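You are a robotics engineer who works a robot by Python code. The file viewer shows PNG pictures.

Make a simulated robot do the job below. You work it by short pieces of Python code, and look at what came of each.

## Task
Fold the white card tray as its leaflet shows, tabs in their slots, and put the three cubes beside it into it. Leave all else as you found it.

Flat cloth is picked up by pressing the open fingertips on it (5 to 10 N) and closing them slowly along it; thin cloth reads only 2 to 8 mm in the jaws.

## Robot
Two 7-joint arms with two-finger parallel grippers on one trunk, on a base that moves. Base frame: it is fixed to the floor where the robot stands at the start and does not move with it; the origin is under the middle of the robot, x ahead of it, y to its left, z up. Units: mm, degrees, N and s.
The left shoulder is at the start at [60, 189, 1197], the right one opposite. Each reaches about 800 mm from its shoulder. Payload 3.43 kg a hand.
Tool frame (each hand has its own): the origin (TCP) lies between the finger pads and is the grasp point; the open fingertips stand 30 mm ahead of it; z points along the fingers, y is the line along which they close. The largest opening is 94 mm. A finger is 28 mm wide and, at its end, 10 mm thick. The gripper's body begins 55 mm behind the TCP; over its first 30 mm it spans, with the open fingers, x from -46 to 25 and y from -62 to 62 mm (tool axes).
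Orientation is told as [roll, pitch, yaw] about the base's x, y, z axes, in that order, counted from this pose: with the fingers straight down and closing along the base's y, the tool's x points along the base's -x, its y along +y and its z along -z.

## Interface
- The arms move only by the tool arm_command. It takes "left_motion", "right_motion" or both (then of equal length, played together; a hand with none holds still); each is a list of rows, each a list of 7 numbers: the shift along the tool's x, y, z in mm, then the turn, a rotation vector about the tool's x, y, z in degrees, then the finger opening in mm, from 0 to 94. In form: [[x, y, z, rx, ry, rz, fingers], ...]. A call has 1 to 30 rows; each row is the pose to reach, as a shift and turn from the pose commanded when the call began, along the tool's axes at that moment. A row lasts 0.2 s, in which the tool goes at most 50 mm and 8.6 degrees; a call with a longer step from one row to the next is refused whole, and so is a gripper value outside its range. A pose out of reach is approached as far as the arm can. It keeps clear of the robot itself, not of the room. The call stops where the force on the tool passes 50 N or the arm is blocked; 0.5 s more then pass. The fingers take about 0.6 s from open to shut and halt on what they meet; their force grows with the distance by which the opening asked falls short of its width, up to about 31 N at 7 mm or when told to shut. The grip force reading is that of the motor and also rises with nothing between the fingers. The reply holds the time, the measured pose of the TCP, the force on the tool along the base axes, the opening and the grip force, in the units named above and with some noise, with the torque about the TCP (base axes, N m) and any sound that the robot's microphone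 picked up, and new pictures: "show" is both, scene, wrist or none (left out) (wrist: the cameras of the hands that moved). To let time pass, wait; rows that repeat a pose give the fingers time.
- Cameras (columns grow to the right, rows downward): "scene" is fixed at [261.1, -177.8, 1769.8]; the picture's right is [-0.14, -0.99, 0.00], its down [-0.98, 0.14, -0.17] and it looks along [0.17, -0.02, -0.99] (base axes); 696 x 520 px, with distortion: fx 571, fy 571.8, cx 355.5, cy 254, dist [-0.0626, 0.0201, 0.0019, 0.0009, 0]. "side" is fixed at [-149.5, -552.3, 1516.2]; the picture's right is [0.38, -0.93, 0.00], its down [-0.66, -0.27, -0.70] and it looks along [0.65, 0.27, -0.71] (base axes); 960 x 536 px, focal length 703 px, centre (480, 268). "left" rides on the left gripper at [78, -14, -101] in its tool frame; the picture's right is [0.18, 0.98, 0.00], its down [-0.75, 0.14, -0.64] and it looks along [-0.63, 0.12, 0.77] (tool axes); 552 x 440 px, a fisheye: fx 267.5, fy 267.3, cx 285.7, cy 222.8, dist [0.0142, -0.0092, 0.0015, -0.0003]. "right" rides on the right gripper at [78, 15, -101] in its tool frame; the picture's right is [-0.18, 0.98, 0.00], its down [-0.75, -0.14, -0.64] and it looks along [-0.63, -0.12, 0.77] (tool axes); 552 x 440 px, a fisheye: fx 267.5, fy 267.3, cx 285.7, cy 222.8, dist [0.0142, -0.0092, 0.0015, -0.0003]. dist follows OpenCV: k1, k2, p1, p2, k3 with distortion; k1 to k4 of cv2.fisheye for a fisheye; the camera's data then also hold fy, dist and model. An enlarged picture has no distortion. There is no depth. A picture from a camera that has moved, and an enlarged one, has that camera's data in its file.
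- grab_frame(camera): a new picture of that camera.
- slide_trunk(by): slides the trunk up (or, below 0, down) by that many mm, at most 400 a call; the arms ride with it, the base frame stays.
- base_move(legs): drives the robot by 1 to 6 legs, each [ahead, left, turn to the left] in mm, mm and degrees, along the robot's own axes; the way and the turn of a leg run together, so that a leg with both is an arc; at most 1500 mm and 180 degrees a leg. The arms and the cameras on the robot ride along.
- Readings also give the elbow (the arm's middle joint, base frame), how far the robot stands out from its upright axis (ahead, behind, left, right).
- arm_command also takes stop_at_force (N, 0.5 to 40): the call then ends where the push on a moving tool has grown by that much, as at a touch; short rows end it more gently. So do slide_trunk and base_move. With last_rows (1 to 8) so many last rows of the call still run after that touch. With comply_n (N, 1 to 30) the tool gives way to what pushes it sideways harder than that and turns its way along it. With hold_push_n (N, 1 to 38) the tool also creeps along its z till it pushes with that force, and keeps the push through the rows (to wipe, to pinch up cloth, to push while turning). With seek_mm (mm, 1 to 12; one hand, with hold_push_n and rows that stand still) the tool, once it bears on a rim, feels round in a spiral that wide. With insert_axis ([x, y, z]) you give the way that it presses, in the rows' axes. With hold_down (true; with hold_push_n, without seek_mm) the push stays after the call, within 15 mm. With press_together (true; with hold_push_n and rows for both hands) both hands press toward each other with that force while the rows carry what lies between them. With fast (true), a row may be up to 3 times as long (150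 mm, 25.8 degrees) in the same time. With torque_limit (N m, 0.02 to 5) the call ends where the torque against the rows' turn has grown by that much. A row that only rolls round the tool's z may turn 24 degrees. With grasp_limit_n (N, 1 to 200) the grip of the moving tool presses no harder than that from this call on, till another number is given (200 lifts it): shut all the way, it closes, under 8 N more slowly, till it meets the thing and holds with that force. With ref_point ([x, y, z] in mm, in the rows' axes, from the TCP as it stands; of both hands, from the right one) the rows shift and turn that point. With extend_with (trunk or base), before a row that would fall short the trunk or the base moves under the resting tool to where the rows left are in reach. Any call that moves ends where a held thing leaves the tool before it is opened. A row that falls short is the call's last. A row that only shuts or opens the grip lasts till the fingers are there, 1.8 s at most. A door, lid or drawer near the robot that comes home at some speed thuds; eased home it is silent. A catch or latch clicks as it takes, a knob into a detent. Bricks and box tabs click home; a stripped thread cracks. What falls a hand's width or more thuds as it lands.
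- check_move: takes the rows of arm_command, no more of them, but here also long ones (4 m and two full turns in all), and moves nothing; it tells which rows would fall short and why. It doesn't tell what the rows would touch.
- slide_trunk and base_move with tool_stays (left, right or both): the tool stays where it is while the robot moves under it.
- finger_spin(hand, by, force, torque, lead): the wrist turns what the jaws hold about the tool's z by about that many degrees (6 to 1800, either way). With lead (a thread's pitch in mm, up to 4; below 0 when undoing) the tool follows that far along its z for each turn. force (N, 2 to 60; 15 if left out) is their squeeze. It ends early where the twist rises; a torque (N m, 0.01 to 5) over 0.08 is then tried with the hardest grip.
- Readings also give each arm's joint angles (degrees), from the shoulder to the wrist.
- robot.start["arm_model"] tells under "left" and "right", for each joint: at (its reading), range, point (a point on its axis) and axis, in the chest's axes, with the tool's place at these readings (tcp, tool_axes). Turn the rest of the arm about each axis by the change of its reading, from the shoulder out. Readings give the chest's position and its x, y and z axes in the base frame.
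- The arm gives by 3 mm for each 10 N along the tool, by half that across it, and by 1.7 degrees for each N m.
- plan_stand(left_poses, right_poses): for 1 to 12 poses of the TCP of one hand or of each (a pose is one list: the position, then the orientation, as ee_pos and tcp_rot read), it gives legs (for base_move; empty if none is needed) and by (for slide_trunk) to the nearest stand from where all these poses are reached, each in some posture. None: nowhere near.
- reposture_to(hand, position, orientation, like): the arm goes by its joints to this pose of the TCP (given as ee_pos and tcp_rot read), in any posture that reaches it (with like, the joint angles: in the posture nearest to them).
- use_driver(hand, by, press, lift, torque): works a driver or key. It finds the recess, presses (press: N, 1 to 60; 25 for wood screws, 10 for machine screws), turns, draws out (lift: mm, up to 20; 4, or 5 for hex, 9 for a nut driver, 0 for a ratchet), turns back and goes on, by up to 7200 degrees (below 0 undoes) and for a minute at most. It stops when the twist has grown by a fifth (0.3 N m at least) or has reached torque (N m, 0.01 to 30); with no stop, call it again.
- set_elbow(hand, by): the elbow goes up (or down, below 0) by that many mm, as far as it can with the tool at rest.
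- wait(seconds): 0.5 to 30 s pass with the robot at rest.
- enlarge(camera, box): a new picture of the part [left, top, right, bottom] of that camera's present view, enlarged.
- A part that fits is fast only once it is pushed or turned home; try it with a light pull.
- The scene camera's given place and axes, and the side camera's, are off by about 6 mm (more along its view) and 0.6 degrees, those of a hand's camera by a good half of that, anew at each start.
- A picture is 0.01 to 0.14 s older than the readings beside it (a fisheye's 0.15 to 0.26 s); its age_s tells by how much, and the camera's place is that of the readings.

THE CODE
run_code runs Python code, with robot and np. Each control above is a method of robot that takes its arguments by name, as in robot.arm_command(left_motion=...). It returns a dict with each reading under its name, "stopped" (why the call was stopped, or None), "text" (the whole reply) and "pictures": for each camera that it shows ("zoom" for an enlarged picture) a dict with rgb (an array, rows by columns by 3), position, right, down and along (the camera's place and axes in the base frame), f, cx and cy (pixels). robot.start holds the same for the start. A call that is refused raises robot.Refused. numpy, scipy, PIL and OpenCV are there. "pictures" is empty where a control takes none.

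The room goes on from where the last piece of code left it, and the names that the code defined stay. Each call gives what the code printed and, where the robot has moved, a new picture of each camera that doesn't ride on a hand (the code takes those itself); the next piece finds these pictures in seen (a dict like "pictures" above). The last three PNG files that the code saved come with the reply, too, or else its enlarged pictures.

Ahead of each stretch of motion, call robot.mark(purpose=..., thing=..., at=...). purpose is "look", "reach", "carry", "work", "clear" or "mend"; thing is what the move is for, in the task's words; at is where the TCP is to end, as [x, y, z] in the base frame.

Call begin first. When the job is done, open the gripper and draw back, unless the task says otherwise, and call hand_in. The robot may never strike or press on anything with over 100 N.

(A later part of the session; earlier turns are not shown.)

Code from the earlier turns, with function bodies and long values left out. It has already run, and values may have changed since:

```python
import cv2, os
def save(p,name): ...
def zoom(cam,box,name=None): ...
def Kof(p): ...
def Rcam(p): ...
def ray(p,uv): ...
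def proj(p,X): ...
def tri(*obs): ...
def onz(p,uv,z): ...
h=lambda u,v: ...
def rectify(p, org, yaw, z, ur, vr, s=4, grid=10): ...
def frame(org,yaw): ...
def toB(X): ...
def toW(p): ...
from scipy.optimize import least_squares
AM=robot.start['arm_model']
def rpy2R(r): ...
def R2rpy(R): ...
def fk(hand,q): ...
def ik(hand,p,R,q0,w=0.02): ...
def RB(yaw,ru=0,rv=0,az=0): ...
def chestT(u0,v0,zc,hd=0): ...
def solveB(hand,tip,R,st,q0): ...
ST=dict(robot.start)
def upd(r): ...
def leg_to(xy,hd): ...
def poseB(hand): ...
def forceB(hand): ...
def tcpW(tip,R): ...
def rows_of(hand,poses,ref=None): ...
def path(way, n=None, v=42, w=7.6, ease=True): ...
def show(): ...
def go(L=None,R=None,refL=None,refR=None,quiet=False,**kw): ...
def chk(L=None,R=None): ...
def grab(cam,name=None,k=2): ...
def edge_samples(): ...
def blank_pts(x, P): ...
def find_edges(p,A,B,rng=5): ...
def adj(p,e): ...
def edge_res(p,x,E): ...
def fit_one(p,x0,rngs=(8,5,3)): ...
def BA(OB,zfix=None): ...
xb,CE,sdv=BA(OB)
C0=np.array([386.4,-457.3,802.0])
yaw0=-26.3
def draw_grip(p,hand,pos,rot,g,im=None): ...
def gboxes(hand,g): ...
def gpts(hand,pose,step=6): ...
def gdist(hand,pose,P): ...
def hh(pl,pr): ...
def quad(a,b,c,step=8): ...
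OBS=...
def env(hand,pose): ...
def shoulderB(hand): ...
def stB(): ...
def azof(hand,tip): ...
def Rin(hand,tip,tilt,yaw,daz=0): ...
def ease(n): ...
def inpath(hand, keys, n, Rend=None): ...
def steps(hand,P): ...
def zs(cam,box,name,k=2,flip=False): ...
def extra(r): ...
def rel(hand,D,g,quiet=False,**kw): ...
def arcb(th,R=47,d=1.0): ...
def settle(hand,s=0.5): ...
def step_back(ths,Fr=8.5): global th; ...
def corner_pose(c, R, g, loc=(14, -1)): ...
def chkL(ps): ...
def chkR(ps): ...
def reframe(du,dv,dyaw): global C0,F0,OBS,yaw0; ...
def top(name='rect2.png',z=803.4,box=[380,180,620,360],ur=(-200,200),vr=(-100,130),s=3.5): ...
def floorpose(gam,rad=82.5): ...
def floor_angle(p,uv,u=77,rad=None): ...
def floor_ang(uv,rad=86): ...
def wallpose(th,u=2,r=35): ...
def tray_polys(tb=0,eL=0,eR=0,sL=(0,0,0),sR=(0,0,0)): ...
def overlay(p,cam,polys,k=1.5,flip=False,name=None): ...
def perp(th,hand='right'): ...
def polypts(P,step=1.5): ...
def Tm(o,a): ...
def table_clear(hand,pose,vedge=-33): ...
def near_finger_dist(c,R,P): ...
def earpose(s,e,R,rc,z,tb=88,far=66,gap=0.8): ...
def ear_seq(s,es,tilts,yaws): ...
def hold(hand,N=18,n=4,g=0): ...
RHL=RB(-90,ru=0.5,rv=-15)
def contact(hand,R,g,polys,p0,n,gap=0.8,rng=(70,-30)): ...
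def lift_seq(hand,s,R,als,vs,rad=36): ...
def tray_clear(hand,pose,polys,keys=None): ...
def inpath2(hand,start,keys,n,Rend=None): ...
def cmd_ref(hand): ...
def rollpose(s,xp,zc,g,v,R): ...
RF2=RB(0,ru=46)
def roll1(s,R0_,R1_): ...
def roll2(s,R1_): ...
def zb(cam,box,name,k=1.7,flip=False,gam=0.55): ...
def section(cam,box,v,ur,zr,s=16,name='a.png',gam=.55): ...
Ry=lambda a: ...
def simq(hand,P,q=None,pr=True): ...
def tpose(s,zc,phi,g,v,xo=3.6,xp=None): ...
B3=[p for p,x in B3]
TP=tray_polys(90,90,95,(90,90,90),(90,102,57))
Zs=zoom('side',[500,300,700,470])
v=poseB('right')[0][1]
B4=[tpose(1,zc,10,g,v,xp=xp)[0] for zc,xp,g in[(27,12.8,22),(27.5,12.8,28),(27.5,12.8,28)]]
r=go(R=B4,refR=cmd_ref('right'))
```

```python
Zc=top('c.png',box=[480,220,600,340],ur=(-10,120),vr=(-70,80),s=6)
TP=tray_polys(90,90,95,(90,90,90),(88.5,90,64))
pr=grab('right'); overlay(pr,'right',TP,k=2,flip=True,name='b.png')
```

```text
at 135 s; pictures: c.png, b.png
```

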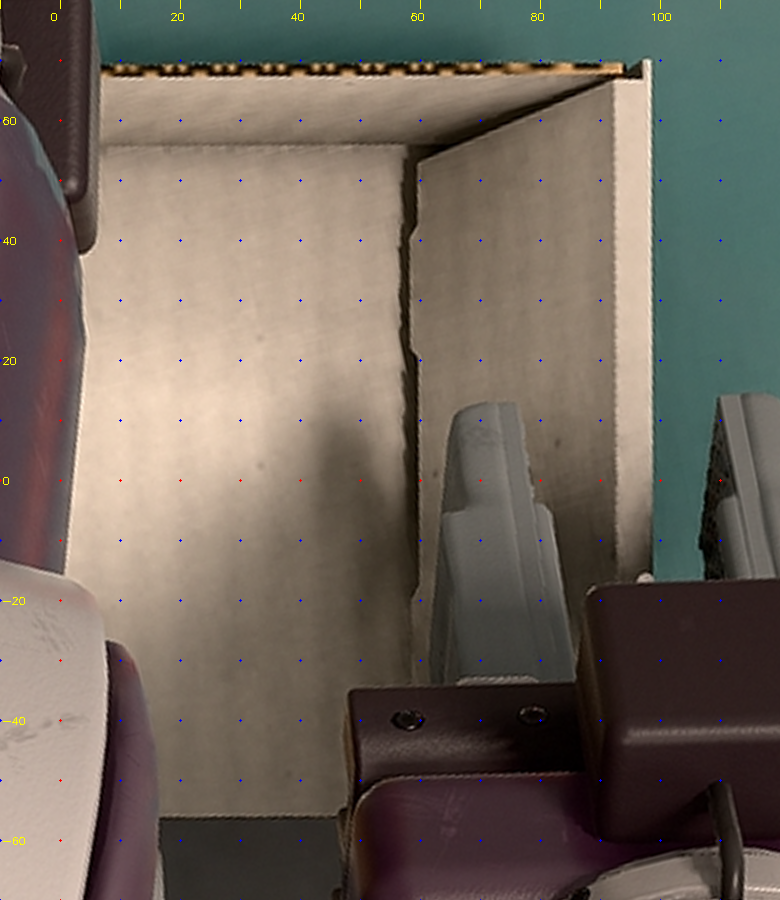

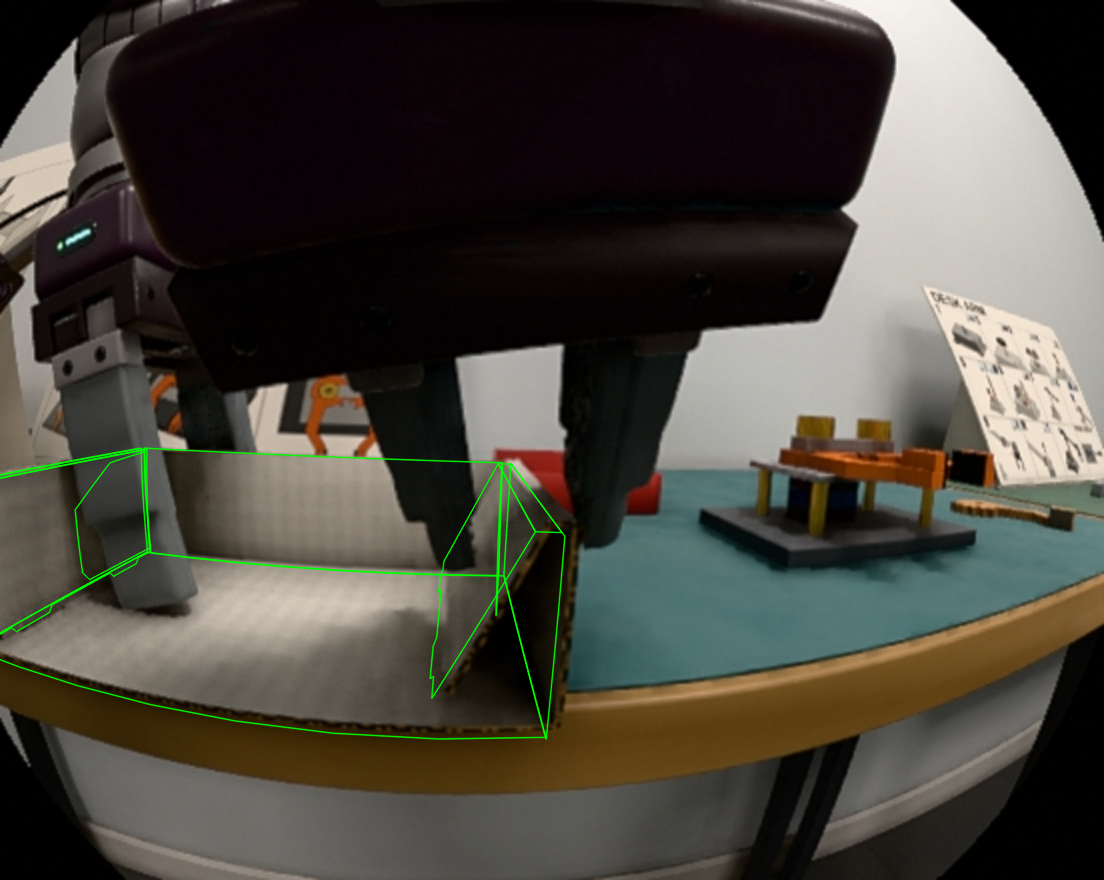

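```python
v=poseB('right')[0][1]
B5=[tpose(1,zc,10,28,v,xp=xp)[0] for zc,xp in[(24,14.8),(17,15),(11.5,14),(9.5,11.5),(9,8.5),(9,5.5),(9,5.5)]]
robot.mark(purpose='work',thing='right inner flap of the white card tray (tabs into slots)',at=tcpW(B5[-1][0],B5[-1][1]))
r=go(R=B5,stop_at_force=16)
pr=zb('right',[170,30,400,260],'a.png',k=1.7,flip=True)
pS=section('right',[200,70,345,250],-54,(55,95),(-6,58),name='b.png')
```

```text
t 136.9 stopped: stopped in row 7 (right hand): the force on the tool changed by as much as was asked; the commanded pose now lies on the row's line, as far along as the tool got ['stops so far: 1, the hardest at 51 N', "stopped in row 7 (right hand): the force on the tool changed by as much as was asked; the commanded pose now lies on the row's line, as far along as the tool got"]
left tip [-36.77, 27.45, 4.1] z [0.255, -0.022, -0.967] y [0.022, 1.0, -0.017] g 62.7 gf 1.1 F [-1.1 -2.8 21.6] q [-11.2, 54.0, 39.0, 56.3, 28.9, 31.5, -101.8] elb [-139.3 -131.1  446.5]
right tip [80.5, -5.63, 24.34] z [0.112, 0.726, -0.679] y [-0.986, -0.002, -0.165] g 28.9 gf 1.1 F [-2.3 -1.5  1.6] q [-27.6, 41.5, 57.8, 84.2, 31.7, -50.2, -10.4] elb [  62.2 -189.9  455.7]
at 137 s; pictures: scene, side, a.png, b.png
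```

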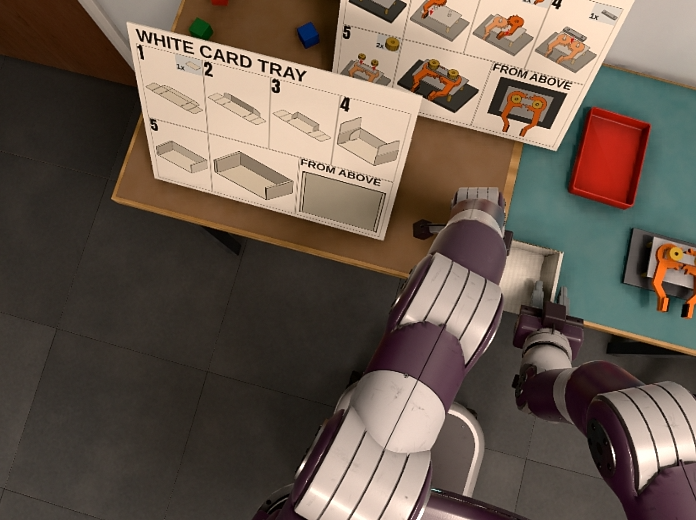

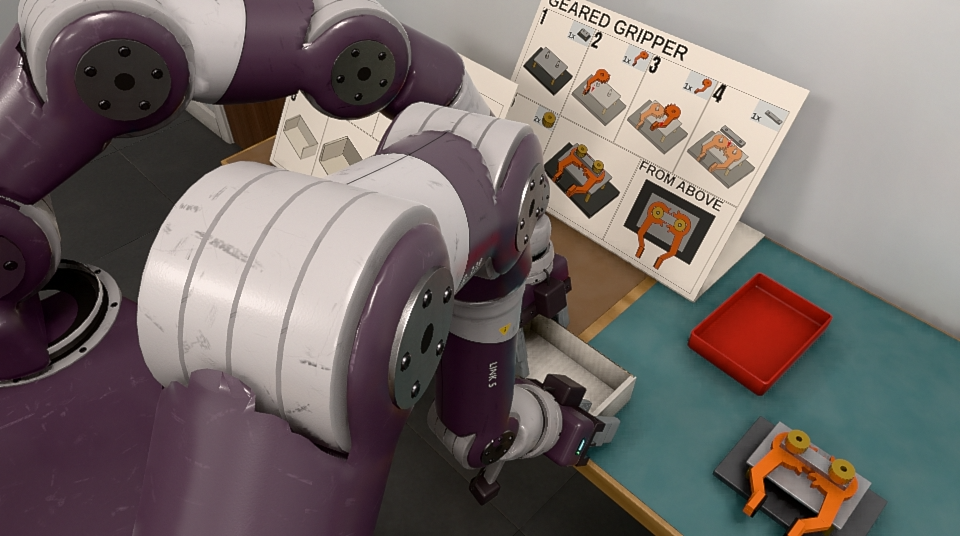

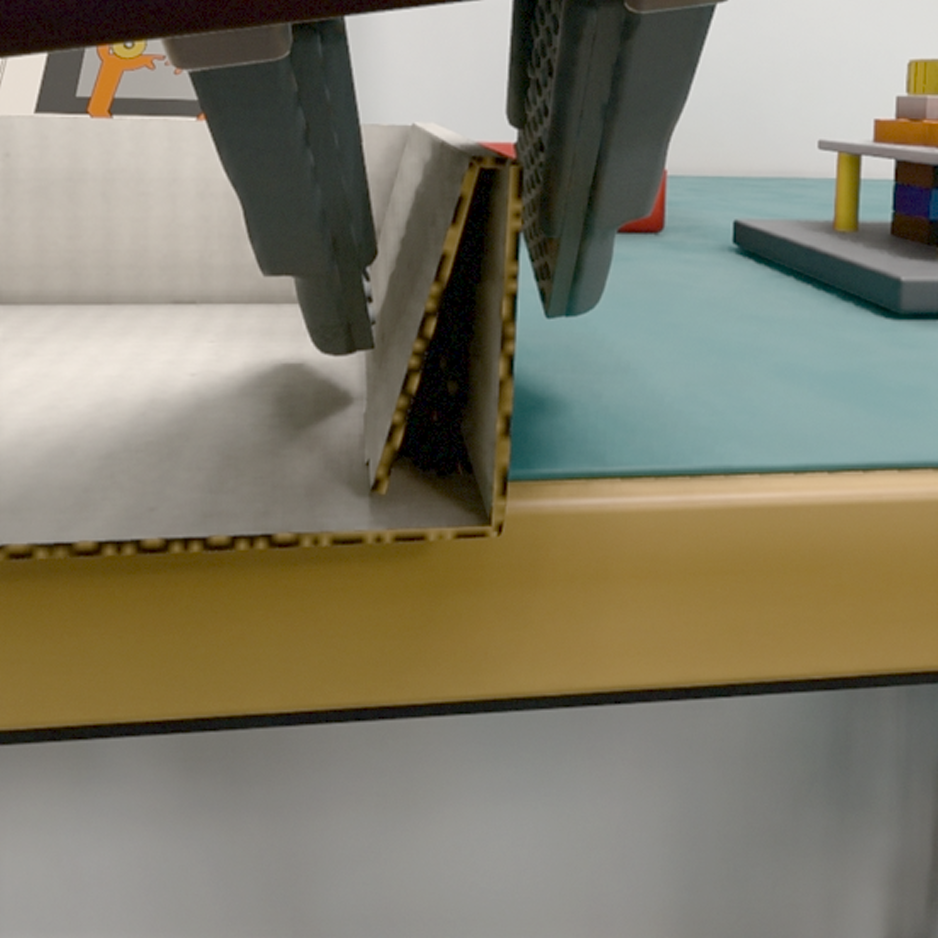

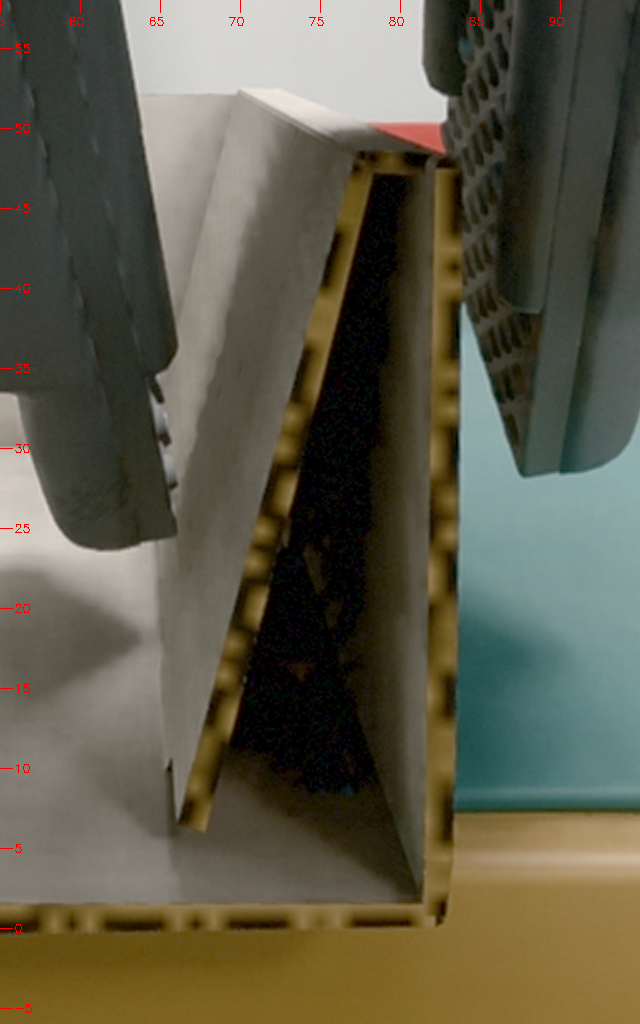

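```python
r=rel('right',[[1,0,2],[3,0,3.6],[5.5,0,4.6],[8,0,5],[10,0,5],[10,0,5]],28,stop_at_force=20)
print(r['stopped'])
pr=zb('right',[235,100,285,150],'a.png',k=1.6,flip=True,gam=.5)
pS=section('right',[200,70,345,250],-54,(55,95),(-6,58),name='b.png')
```

```text
t 138.3 right tip [89.2 -4.  28.9] g 29.8 F [-6.5  0.  -1.4] mean None T [-0.02, 0.19, 0.08] other F [ 1.4 -2.7 21.4] ['stops so far: 1, the hardest at 51 N']
None
at 138 s; pictures: scene, side, a.png, b.png
```

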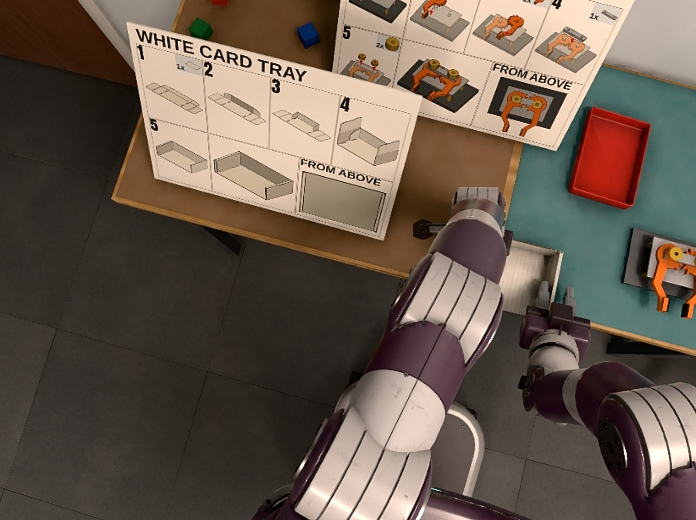

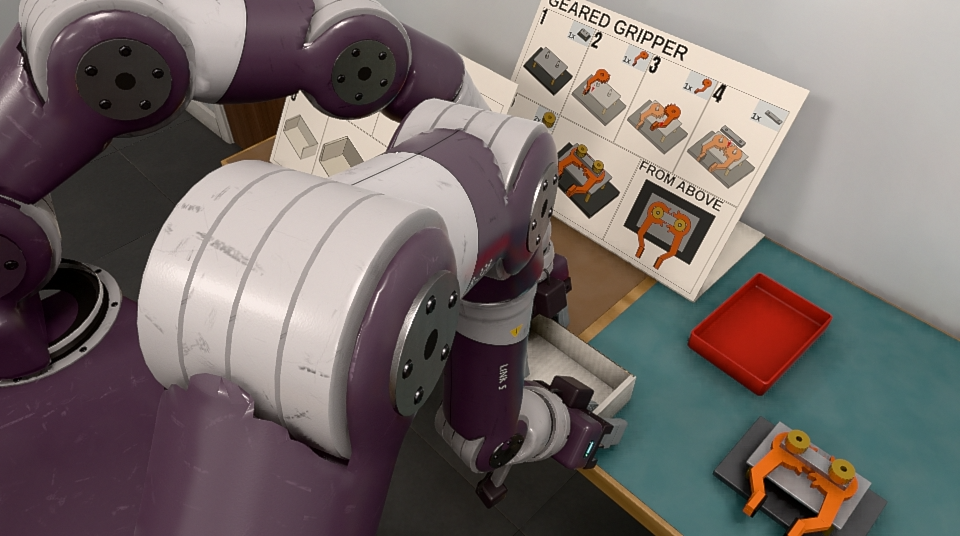

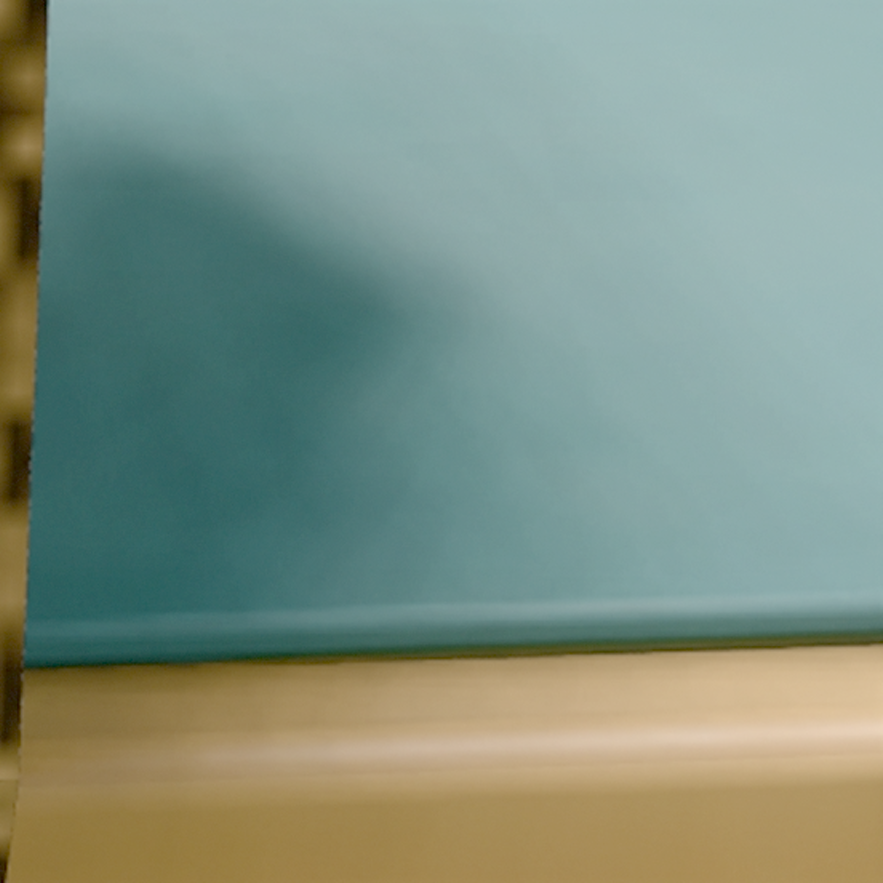

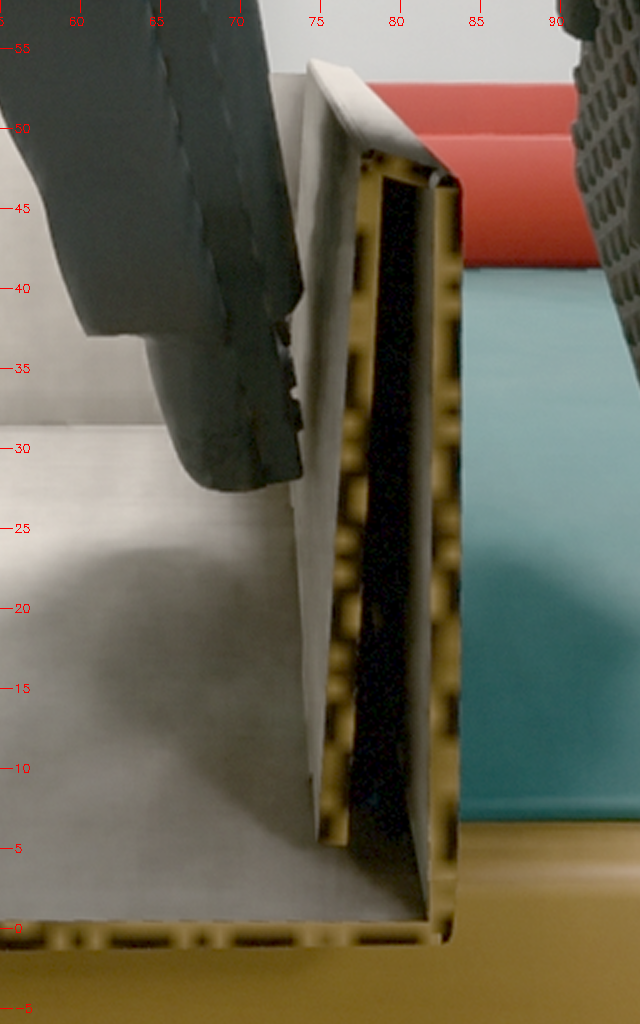

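```python
r=rel('right',[[1.6,0,0],[3,0,-.6],[3.8,0,-2.5],[4.3,0,-4.5],[4.3,0,-4.5],[4.3,0,-4.5]],28)
print(r['stopped'])
pr=zb('right',[275,100,325,150],'a.png',k=1.6,flip=True,gam=.5)
pS=section('right',[200,70,345,250],-54,(55,95),(-6,58),name='b.png')
```

```text
t 139.6 right tip [90.6 -4.7 26.5] g 30.2 F [-11.2  -0.4   6.5] mean [-11.63, -1.05, 6.48] T [0.03, 0.42, 0.14] other F [ 3.  -0.6 21.1] ['heard: click, click', 'stops so far: 1, the hardest at 51 N']
None
at 140 s; pictures: scene, side, a.png, b.png
```

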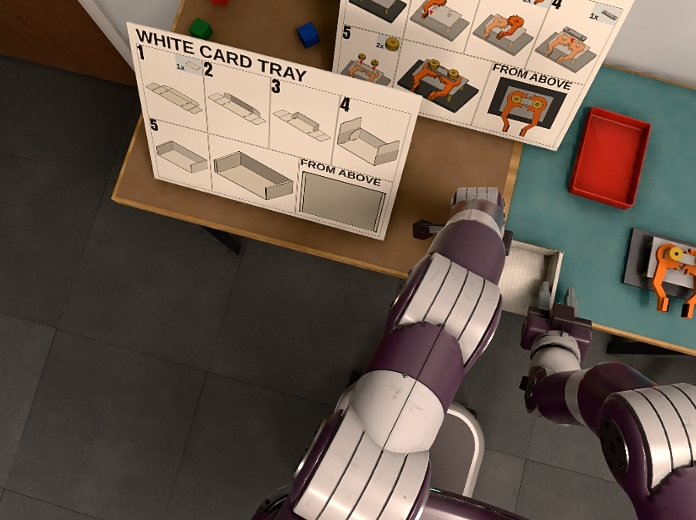

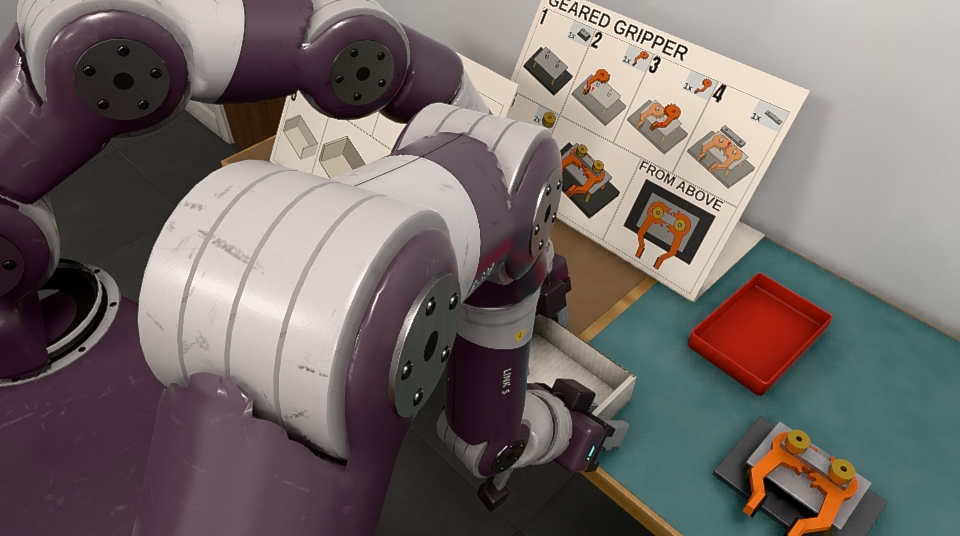

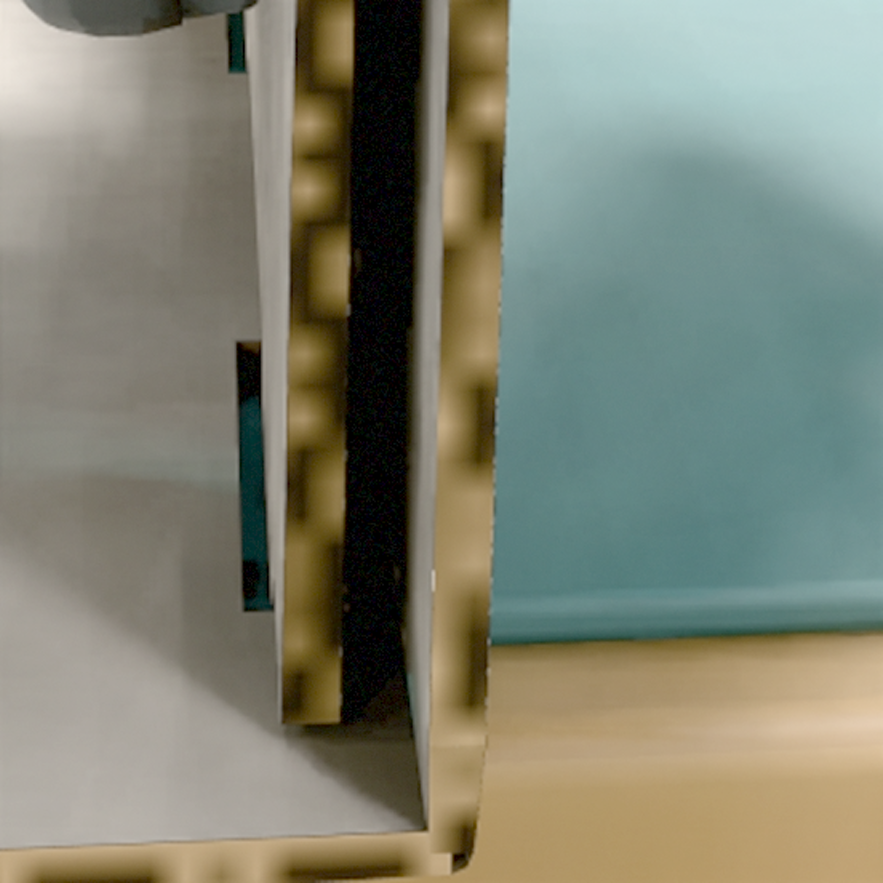

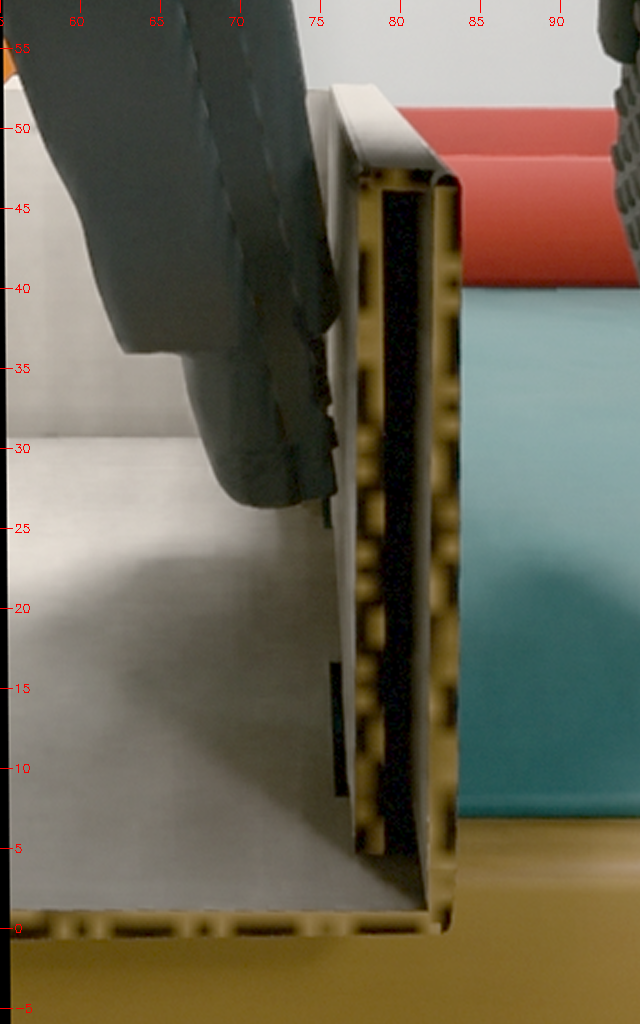

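```python
Zg=zs('scene',[180,0,240,45],'a.png',k=1.4)
Zb=zs('scene',[280,12,340,57],'b.png',k=1.4)
Zall=zs('scene',[90,0,450,270],'c.png',k=1.6)
print(Zg['rgb'].shape,Zb['rgb'].shape,Zall['rgb'].shape,C0,yaw0)
for k,P in OBS.items(): print(k,P.min(0).round(),P.max(0).round(),len(P))
```

```text
(517, 696, 3) (517, 696, 3) (517, 696, 3) [ 342.5 -439.2  802. ] -23.000000000000004
L1 [-632.   11.    0.] [-209.  201.  272.] 3510
L2 [-373.  250.    0.] [ 48. 388. 272.] 2160
red [ 79. 171.  30.] [204. 343.  30.] 352
kit [203.  13.  12.] [355. 146.  60.] 520
at 140 s; pictures: a.png, b.png, c.png
```

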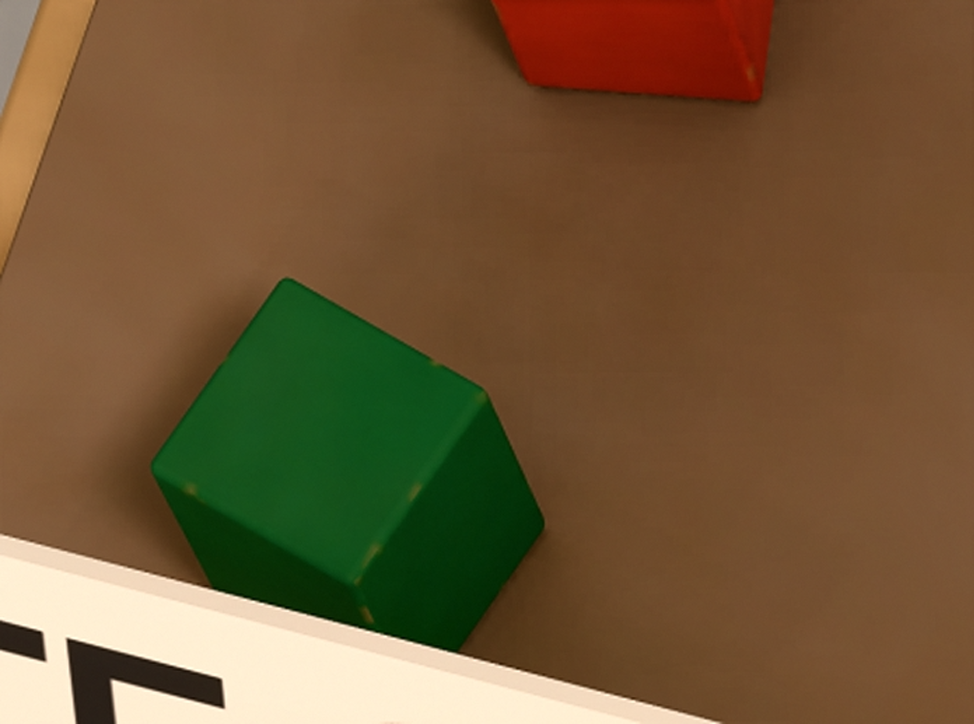

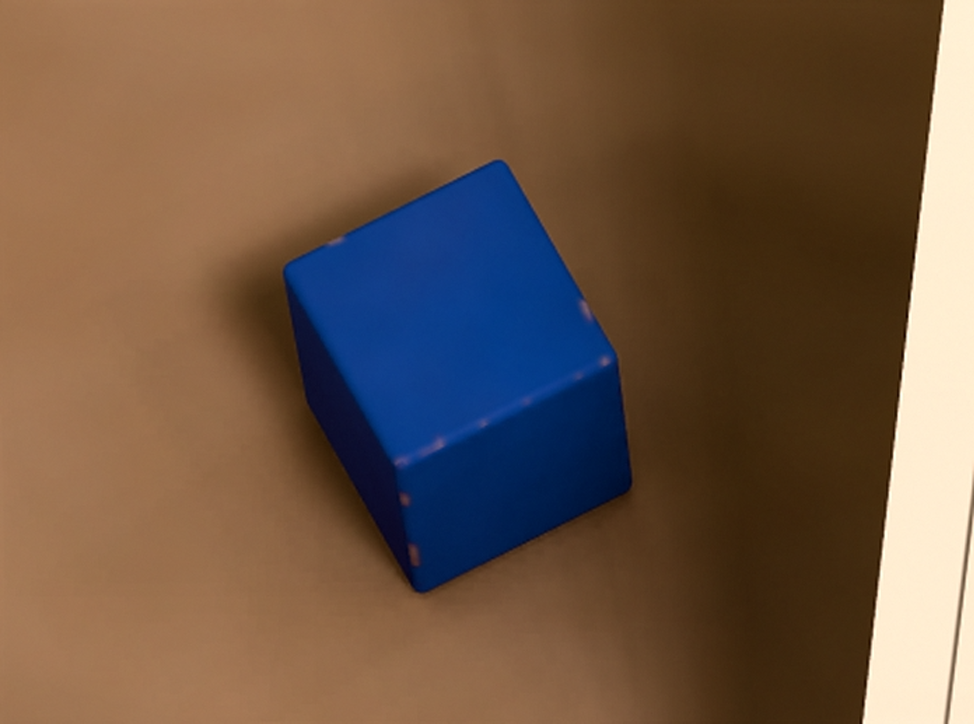

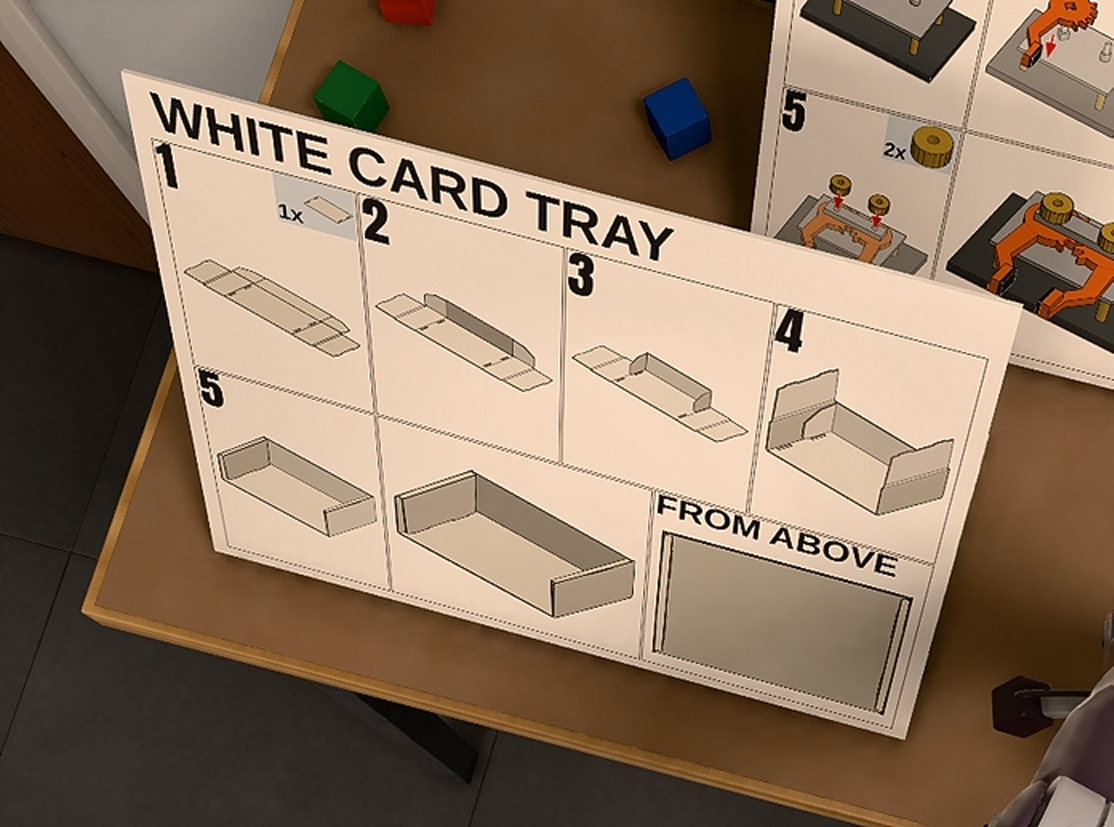

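```python
def pxB(Z,pt,k,z,cam='scene'): return toB(onz(adj(Z,CE[cam]),(np.array(pt,float)+.5)/k-.5,802+z))
def fitcube(Z,k,top,bot,cam='scene',zt=-1,size=None):
    q=adj(Z,CE[cam]); sg=np.array([(1,1),(-1,1),(-1,-1),(1,-1)])
    def pts(x):
        s=x[3] if size is None else size; c,s_=np.cos(np.radians(x[2])),np.sin(np.radians(x[2])); XY=sg*s/2@np.array([[c,s_],[-s_,c]])+x[:2]
        return np.c_[XY,np.full(4,zt+s)],np.c_[XY,np.full(4,zt)]
    def f(x):
        T,Bm=pts(x); return np.concatenate([(proj(q,toW(T[i])[None])[0]+.5)*k-.5-p for i,p in top.items()]+[(proj(q,toW(Bm[i])[None])[0]+.5)*k-.5-p for i,p in bot.items()]+[[1e-3*(x[3]-30)]])
    c0=pxB(Z,list((top or bot).values())[0],k,15,cam)
    best=min((least_squares(f,[c0[0],c0[1],a,30]) for a in range(0,360,45)),key=lambda s:s.cost)
    return np.round(best.x,1),round(np.abs(best.fun).max(),1)
print('green',fitcube(Zg,1.4,{0:(486,392),1:(286,276),2:(150,467),3:(357,586)},{0:(546,524)}))
print('blue',fitcube(Zb,1.4,{0:(504,157),1:(282,266),2:(400,466),3:(617,357)},{2:(418,595),3:(634,486),1:(307,404)}))
print('red',fitcube(Zg,1.4,{},{2:(529,86),3:(760,102)}))
for n,pt,z in[('L1 BL',(214,550),0),('L1 BR',(906,739),0),('L1 TL',(122,70),272),('L1 TR',(1022,304),272),('table FL',(82,610),-1),('table left',(290,0),-1),('table front',(900,827),-1)]: print(n,pxB(Zall,pt,1.6,z))
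print('base axis',toB(np.r_[ST['robot x, y, heading'][:2],802]),shoulderB('left'),shoulderB('right'))
print(AM['left']['range']); print(np.array(AM['left']['point']),AM['left']['tcp'])
save(cv2.resize(robot.start['pictures']['scene']['rgb'],None,fx=1.6,fy=1.6),'a.png'); save(robot.start['pictures']['side']['rgb'],'b.png')
grab('left','c.png')
```

```text
green (array([-639. ,  304.5,  -15.8,   28.8]), np.float64(3.2))
blue (array([-442.3,  345.2,   43.7,   28.8]), np.float64(3.0))
red (array([-629.5,  386.7,   10.5,   28.6]), np.float64(0.0))
L1 BL [-637.4   14.3    0. ]
L1 BR [-210.9    9.3    0. ]
L1 TL [-629.1  162.   272. ]
L1 TR [-209.4  157.1  272. ]
table FL [-701.9  -40.7   -1. ]
table left [-704.9  369.3   -1. ]
table front [-201.3  -41.6   -1. ]
base axis [ -22.8 -473.3    0. ] [-211.5 -406.2  396.4] [ 165.6 -426.3  397.6]
[[-129.0, 129.0], [-18.0, 155.0], [-26.0, 95.0], [2.0, 147.0], [-164.0, 164.0], [-115.0, 55.0], [-172.0, 172.0]]
[[ 59.2 190.7 -99.9]
 [ 59.2 190.9   0.1]
 [114.4 144.6 141.6]
 [213.2  61.8 240.5]
 [270.6  13.5 185.1]
 [344.6 -48.8  28.6]
 [344.7 -49.  -41.4]] [344.8, -49.3, -176.4]
at 140 s; pictures: a.png, b.png, c.png
```

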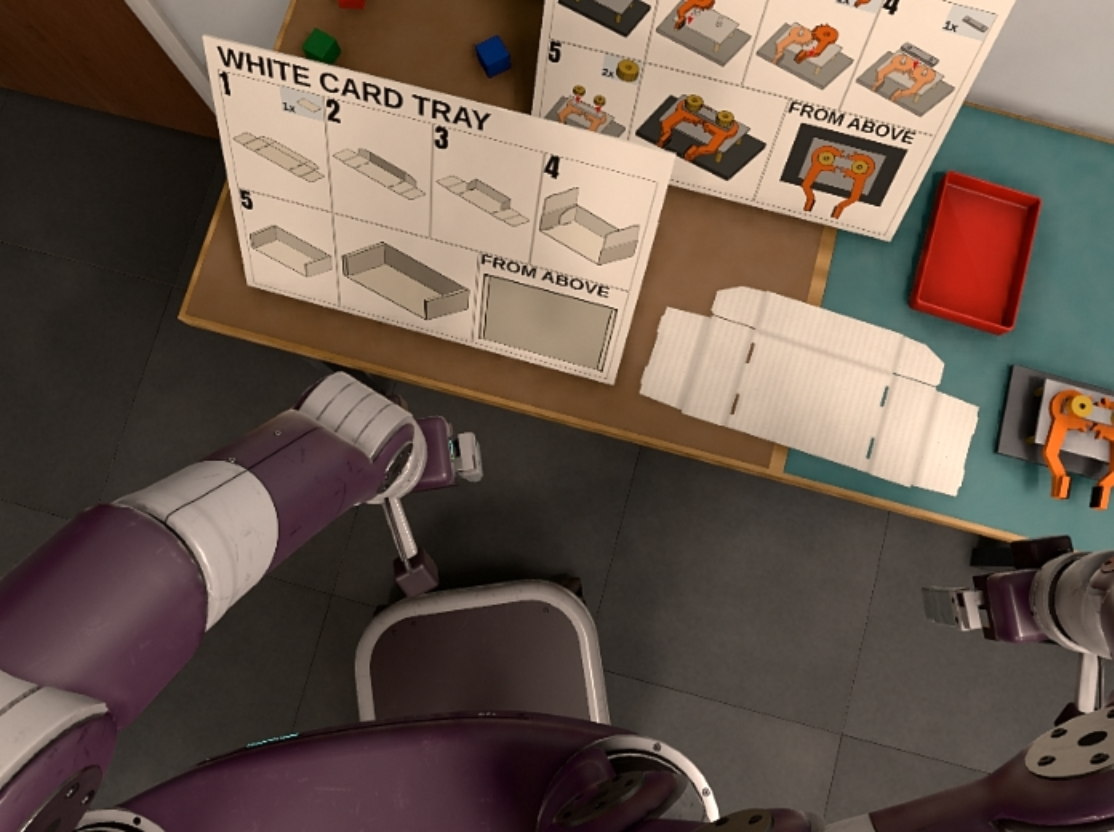

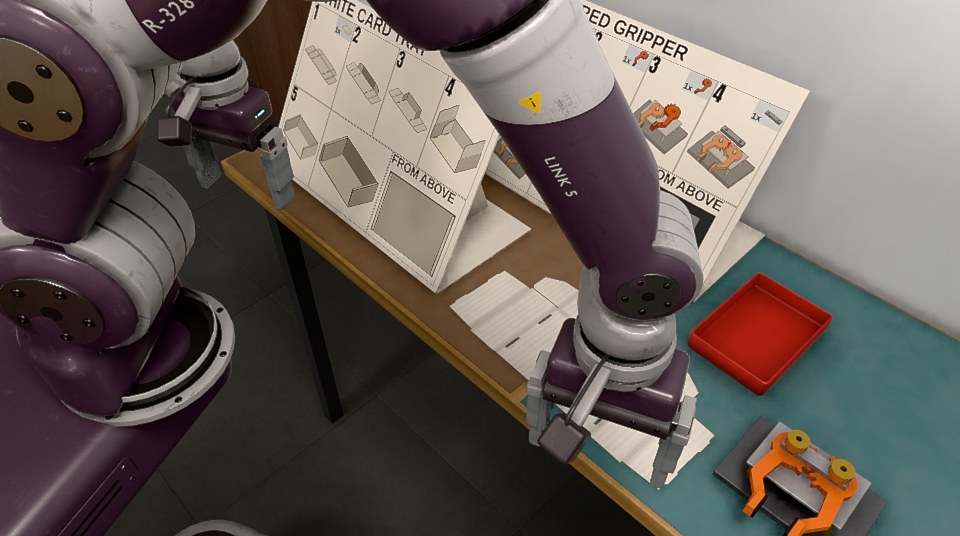

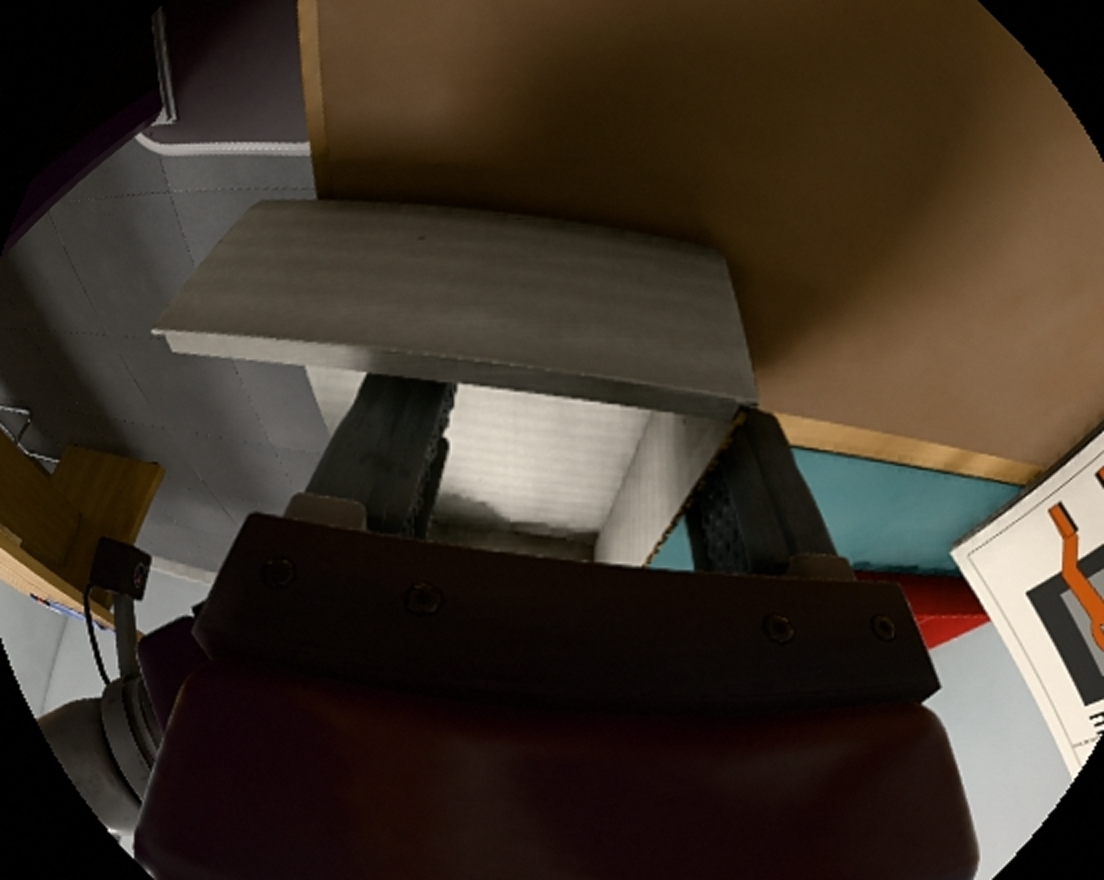

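```python
from scipy.spatial import cKDTree
CUBE={'green':[-639,304.5,-15.8],'red':[-629.5,386.7,10.5],'blue':[-442.3,345.2,-46.3]}
def RG(yaw,tilt): return RB(0,ru=tilt,az=yaw)
def armclear(P,tip=None):
    # capsules along the joint points
    rad=[75,70,65,60,50,45]; best=1e9
    for i in range(1,6):
        S=np.linspace(P[i],P[i+1],8); best=min(best,KD.query(S)[0].min()-rad[i])
    return round(best)
KD=cKDTree(np.vstack([OBS['L1'],OBS['L2']]))
def stand(su,sv,dz,hd=-20):
    a=np.radians(hd); o=np.array([su,sv])-np.array([[np.cos(a),-np.sin(a)],[np.sin(a),np.cos(a)]])@[-190.9,59.2]
    return chestT(o[0],o[1],395+dz,hd)
def trial(st,tip,R,g=55,hd=-20):
    sh=st[0]+st[1]@AM['left']['point'][1]; az=-np.degrees(np.arctan2(tip[0]-sh[0],tip[1]-sh[1]))
    best=None
    for q0 in([az-hd,50,40,58,0,25,-20],):
        q,e1,e2,P=solveB('left',tip,R,st,q0)
    return np.round(q).astype(int).tolist(),round(e1+e2,1),armclear(P)
print(np.abs(RG(-90,15)-RHL).max())
for su,sv,dz in[(-410,-110,100),(-440,-80,100),(-440,-80,50),(-440,-80,0),(-450,-60,100)]:
    st=stand(su,sv,dz); print('stand',su,sv,dz,st[0].round())
    for n,t in(('green',0),('red',10),('blue',15)):
        c=CUBE[n]; print('  ',n,trial(st,[c[0],c[1],5],RG(c[2],t)),env('left',(np.array([c[0],c[1],5]),RG(c[2],t),55)) if dz==0 else '')
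    for u,t in((42,15),(0,10),(-42,0)): print('   tray',u,trial(st,[u,72,8],RG(-90,t)))
    for p,yw,t in(([-330,230,310],-45,15),([-560,320,310],-10,20),([-130,150,290],-70,15)): print('   over',p,trial(st,p,RG(yw,t)))
```

```text
0.008627191499112534
stand -410 -110 100 [-251. -231.  495.]
   green ([49, 78, 28, 41, 0, 33, -45], np.float64(0.0), 70) 
   red ([45, 89, 19, 32, 5, 31, -18], np.float64(0.0), 74) 
   blue ([31, 64, 59, 28, 31, 24, -85], np.float64(0.0), 57) 
   tray 42 ([-45, 67, 50, 35, 23, 16, -47], np.float64(0.0), 134)
   tray 0 ([-44, 63, 50, 44, 17, 15, -43], np.float64(0.0), 122)
   tray -42 ([-44, 64, 42, 53, 0, 20, -26], np.float64(0.0), 124)
   over [-330, 230, 310] ([13, -7, 52, 100, 22, 24, -58], np.float64(0.0), 159)
   over [-560, 320, 310] ([45, 9, 49, 79, 24, 28, -55], np.float64(0.0), 180)
   over [-130, 150, 290] ([-23, 1, 51, 95, 19, 21, -44], np.float64(0.0), 137)
stand -440 -80 100 [-281. -201.  495.]
   green ([47, 69, 38, 49, 0, 24, -43], np.float64(0.0), 83) 
   red ([43, 76, 32, 41, 6, 21, -18], np.float64(0.0), 105) 
   blue ([27, 56, 74, 24, 34, 21, -85], np.float64(0.0), 57) 
   tray 42 ([-50, 72, 41, 38, 18, 16, -37], np.float64(0.0), 129)
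   tray 0 ([-49, 67, 43, 46, 13, 16, -33], np.float64(0.0), 119)
   tray -42 ([-49, 67, 39, 51, 0, 23, -21], np.float64(0.0), 120)
   over [-330, 230, 310] ([6, -11, 52, 106, 22, 21, -51], np.float64(0.0), 159)
   over [-560, 320, 310] ([43, 0, 54, 86, 26, 25, -55], np.float64(0.0), 180)
   over [-130, 150, 290] ([-30, 3, 48, 96, 15, 19, -33], np.float64(0.0), 137)
stand -440 -80 50 [-281. -201.  445.]
   green ([47, 58, 41, 56, 0, 25, -43], np.float64(0.0), 82) 
   red ([43, 65, 36, 48, 6, 22, -18], np.float64(0.0), 103) 
   blue ([27, 42, 76, 34, 33, 22, -84], np.float64(0.0), 57) 
   tray 42 ([-50, 60, 45, 45, 18, 17, -36], np.float64(0.0), 128)
   tray 0 ([-49, 56, 46, 53, 12, 16, -33], np.float64(0.0), 118)
   tray -42 ([-49, 56, 42, 57, 0, 24, -21], np.float64(0.0), 119)
   over [-330, 230, 310] ([6, -12, 41, 111, 16, 28, -44], np.float64(0.0), 159)
   over [-560, 320, 310] ([43, -1, 44, 91, 21, 30, -50], np.float64(0.0), 180)
   over [-130, 150, 290] ([-30, -1, 41, 99, 11, 26, -29], np.float64(0.0), 137)
stand -440 -80 0 [-281. -201.  395.]
   green ([47, 48, 42, 62, 0, 27, -43], np.float64(0.0), 78) {'L1': (80, 'tip'), 'L2': (212, 'body'), 'red': (673, 'body'), 'kit': (814, 'body')}
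   red ([43, 55, 38, 54, 5, 24, -17], np.float64(0.0), 98) {'L1': (120, 'cam'), 'L2': (201, 'body'), 'red': (663, 'cam'), 'kit': (800, 'cam')}
   blue ([27, 31, 75, 45, 32, 23, -82], np.float64(0.0), 57) {'L1': (95, 'cam'), 'L2': (35, 'body'), 'red': (494, 'fing'), 'kit': (640, 'fing')}
   tray 42 ([-50, 50, 46, 53, 16, 18, -35], np.float64(0.0), 126)
   tray 0 ([-49, 46, 46, 60, 11, 18, -31], np.float64(0.0), 116)
   tray -42 ([-49, 47, 43, 64, 0, 26, -21], np.float64(0.0), 117)
   over [-330, 230, 310] ([6, -15, 35, 110, 12, 37, -40], np.float64(0.0), 159)
   over [-560, 320, 310] ([43, -3, 38, 92, 17, 38, -45], np.float64(0.0), 180)
   over [-130, 150, 290] ([-30, -4, 36, 99, 9, 35, -26], np.float64(0.0), 137)
stand -450 -60 100 [-291. -181.  495.]
   green ([47, 65, 42, 53, 0, 20, -43], np.float64(0.0), 88) 
   red ([43, 71, 37, 45, 7, 17, -19], np.float64(0.0), 115) 
   blue ([26, 51, 82, 21, 36, 20, -85], np.float64(0.0), 57) 
   tray 42 ([-53, 73, 39, 39, 16, 16, -32], np.float64(0.0), 127)
   tray 0 ([-52, 68, 42, 46, 11, 15, -29], np.float64(0.0), 117)
   tray -42 ([-52, 68, 39, 50, 0, 23, -18], np.float64(0.0), 118)
   over [-330, 230, 310] ([3, -13, 52, 110, 22, 19, -47], np.float64(0.0), 159)
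   over [-560, 320, 310] ([42, -5, 57, 90, 28, 23, -56], np.float64(0.0), 180)
   over [-130, 150, 290] ([-34, 3, 47, 98, 13, 18, -28], np.float64(0.0), 137)
at 140 s; pictures: none, as the robot has not moved
```

```python
pl=zb('left',[0,0,170,170],'a.png',k=1.5,gam=.4)
ps=grab('side'); q=adj(ps,CE['side']); im=ps['rgb'].copy()
o,Rc=stB()
for z,col in((-100,(0,255,0)),(-250,(255,255,0))):
    P=np.array([[150,-280,z],[150,280,z],[-100,280,z],[-100,-280,z]])@Rc.T+o
    cv2.polylines(im,[np.round(proj(q,toW(P))).astype(np.int32)],True,col,1)
save(cv2.resize((255*(im/255.)**.7).astype(np.uint8),None,fx=1.3,fy=1.3),'b.png')
print(list(robot.start['pictures'].keys()),{k:robot.start[k] for k in robot.start if k in('right_ee_pos','left_ee_pos','right_tcp_rot','left_tcp_rot','stands out')})
if 'left' in robot.start['pictures']: save(cv2.resize((255*(np.hstack([robot.start['pictures'][c]['rgb'] for c in('left','right')])/255.)**.55).astype(np.uint8),None,fx=1.3,fy=1.3),'c.png')
```

```text
['scene', 'right', 'left', 'side'] {'left_ee_pos': [346.0, -52.5, 1019.4], 'left_tcp_rot': [0.1, -0.1, 0.0], 'right_ee_pos': [173.8, -529.4, 1009.6], 'right_tcp_rot': [0.1, 0.0, 0.0], 'stands out': [401.0, 230.0, 279.0, 591.0]}
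at 140 s; pictures: a.png, b.png, c.png
```

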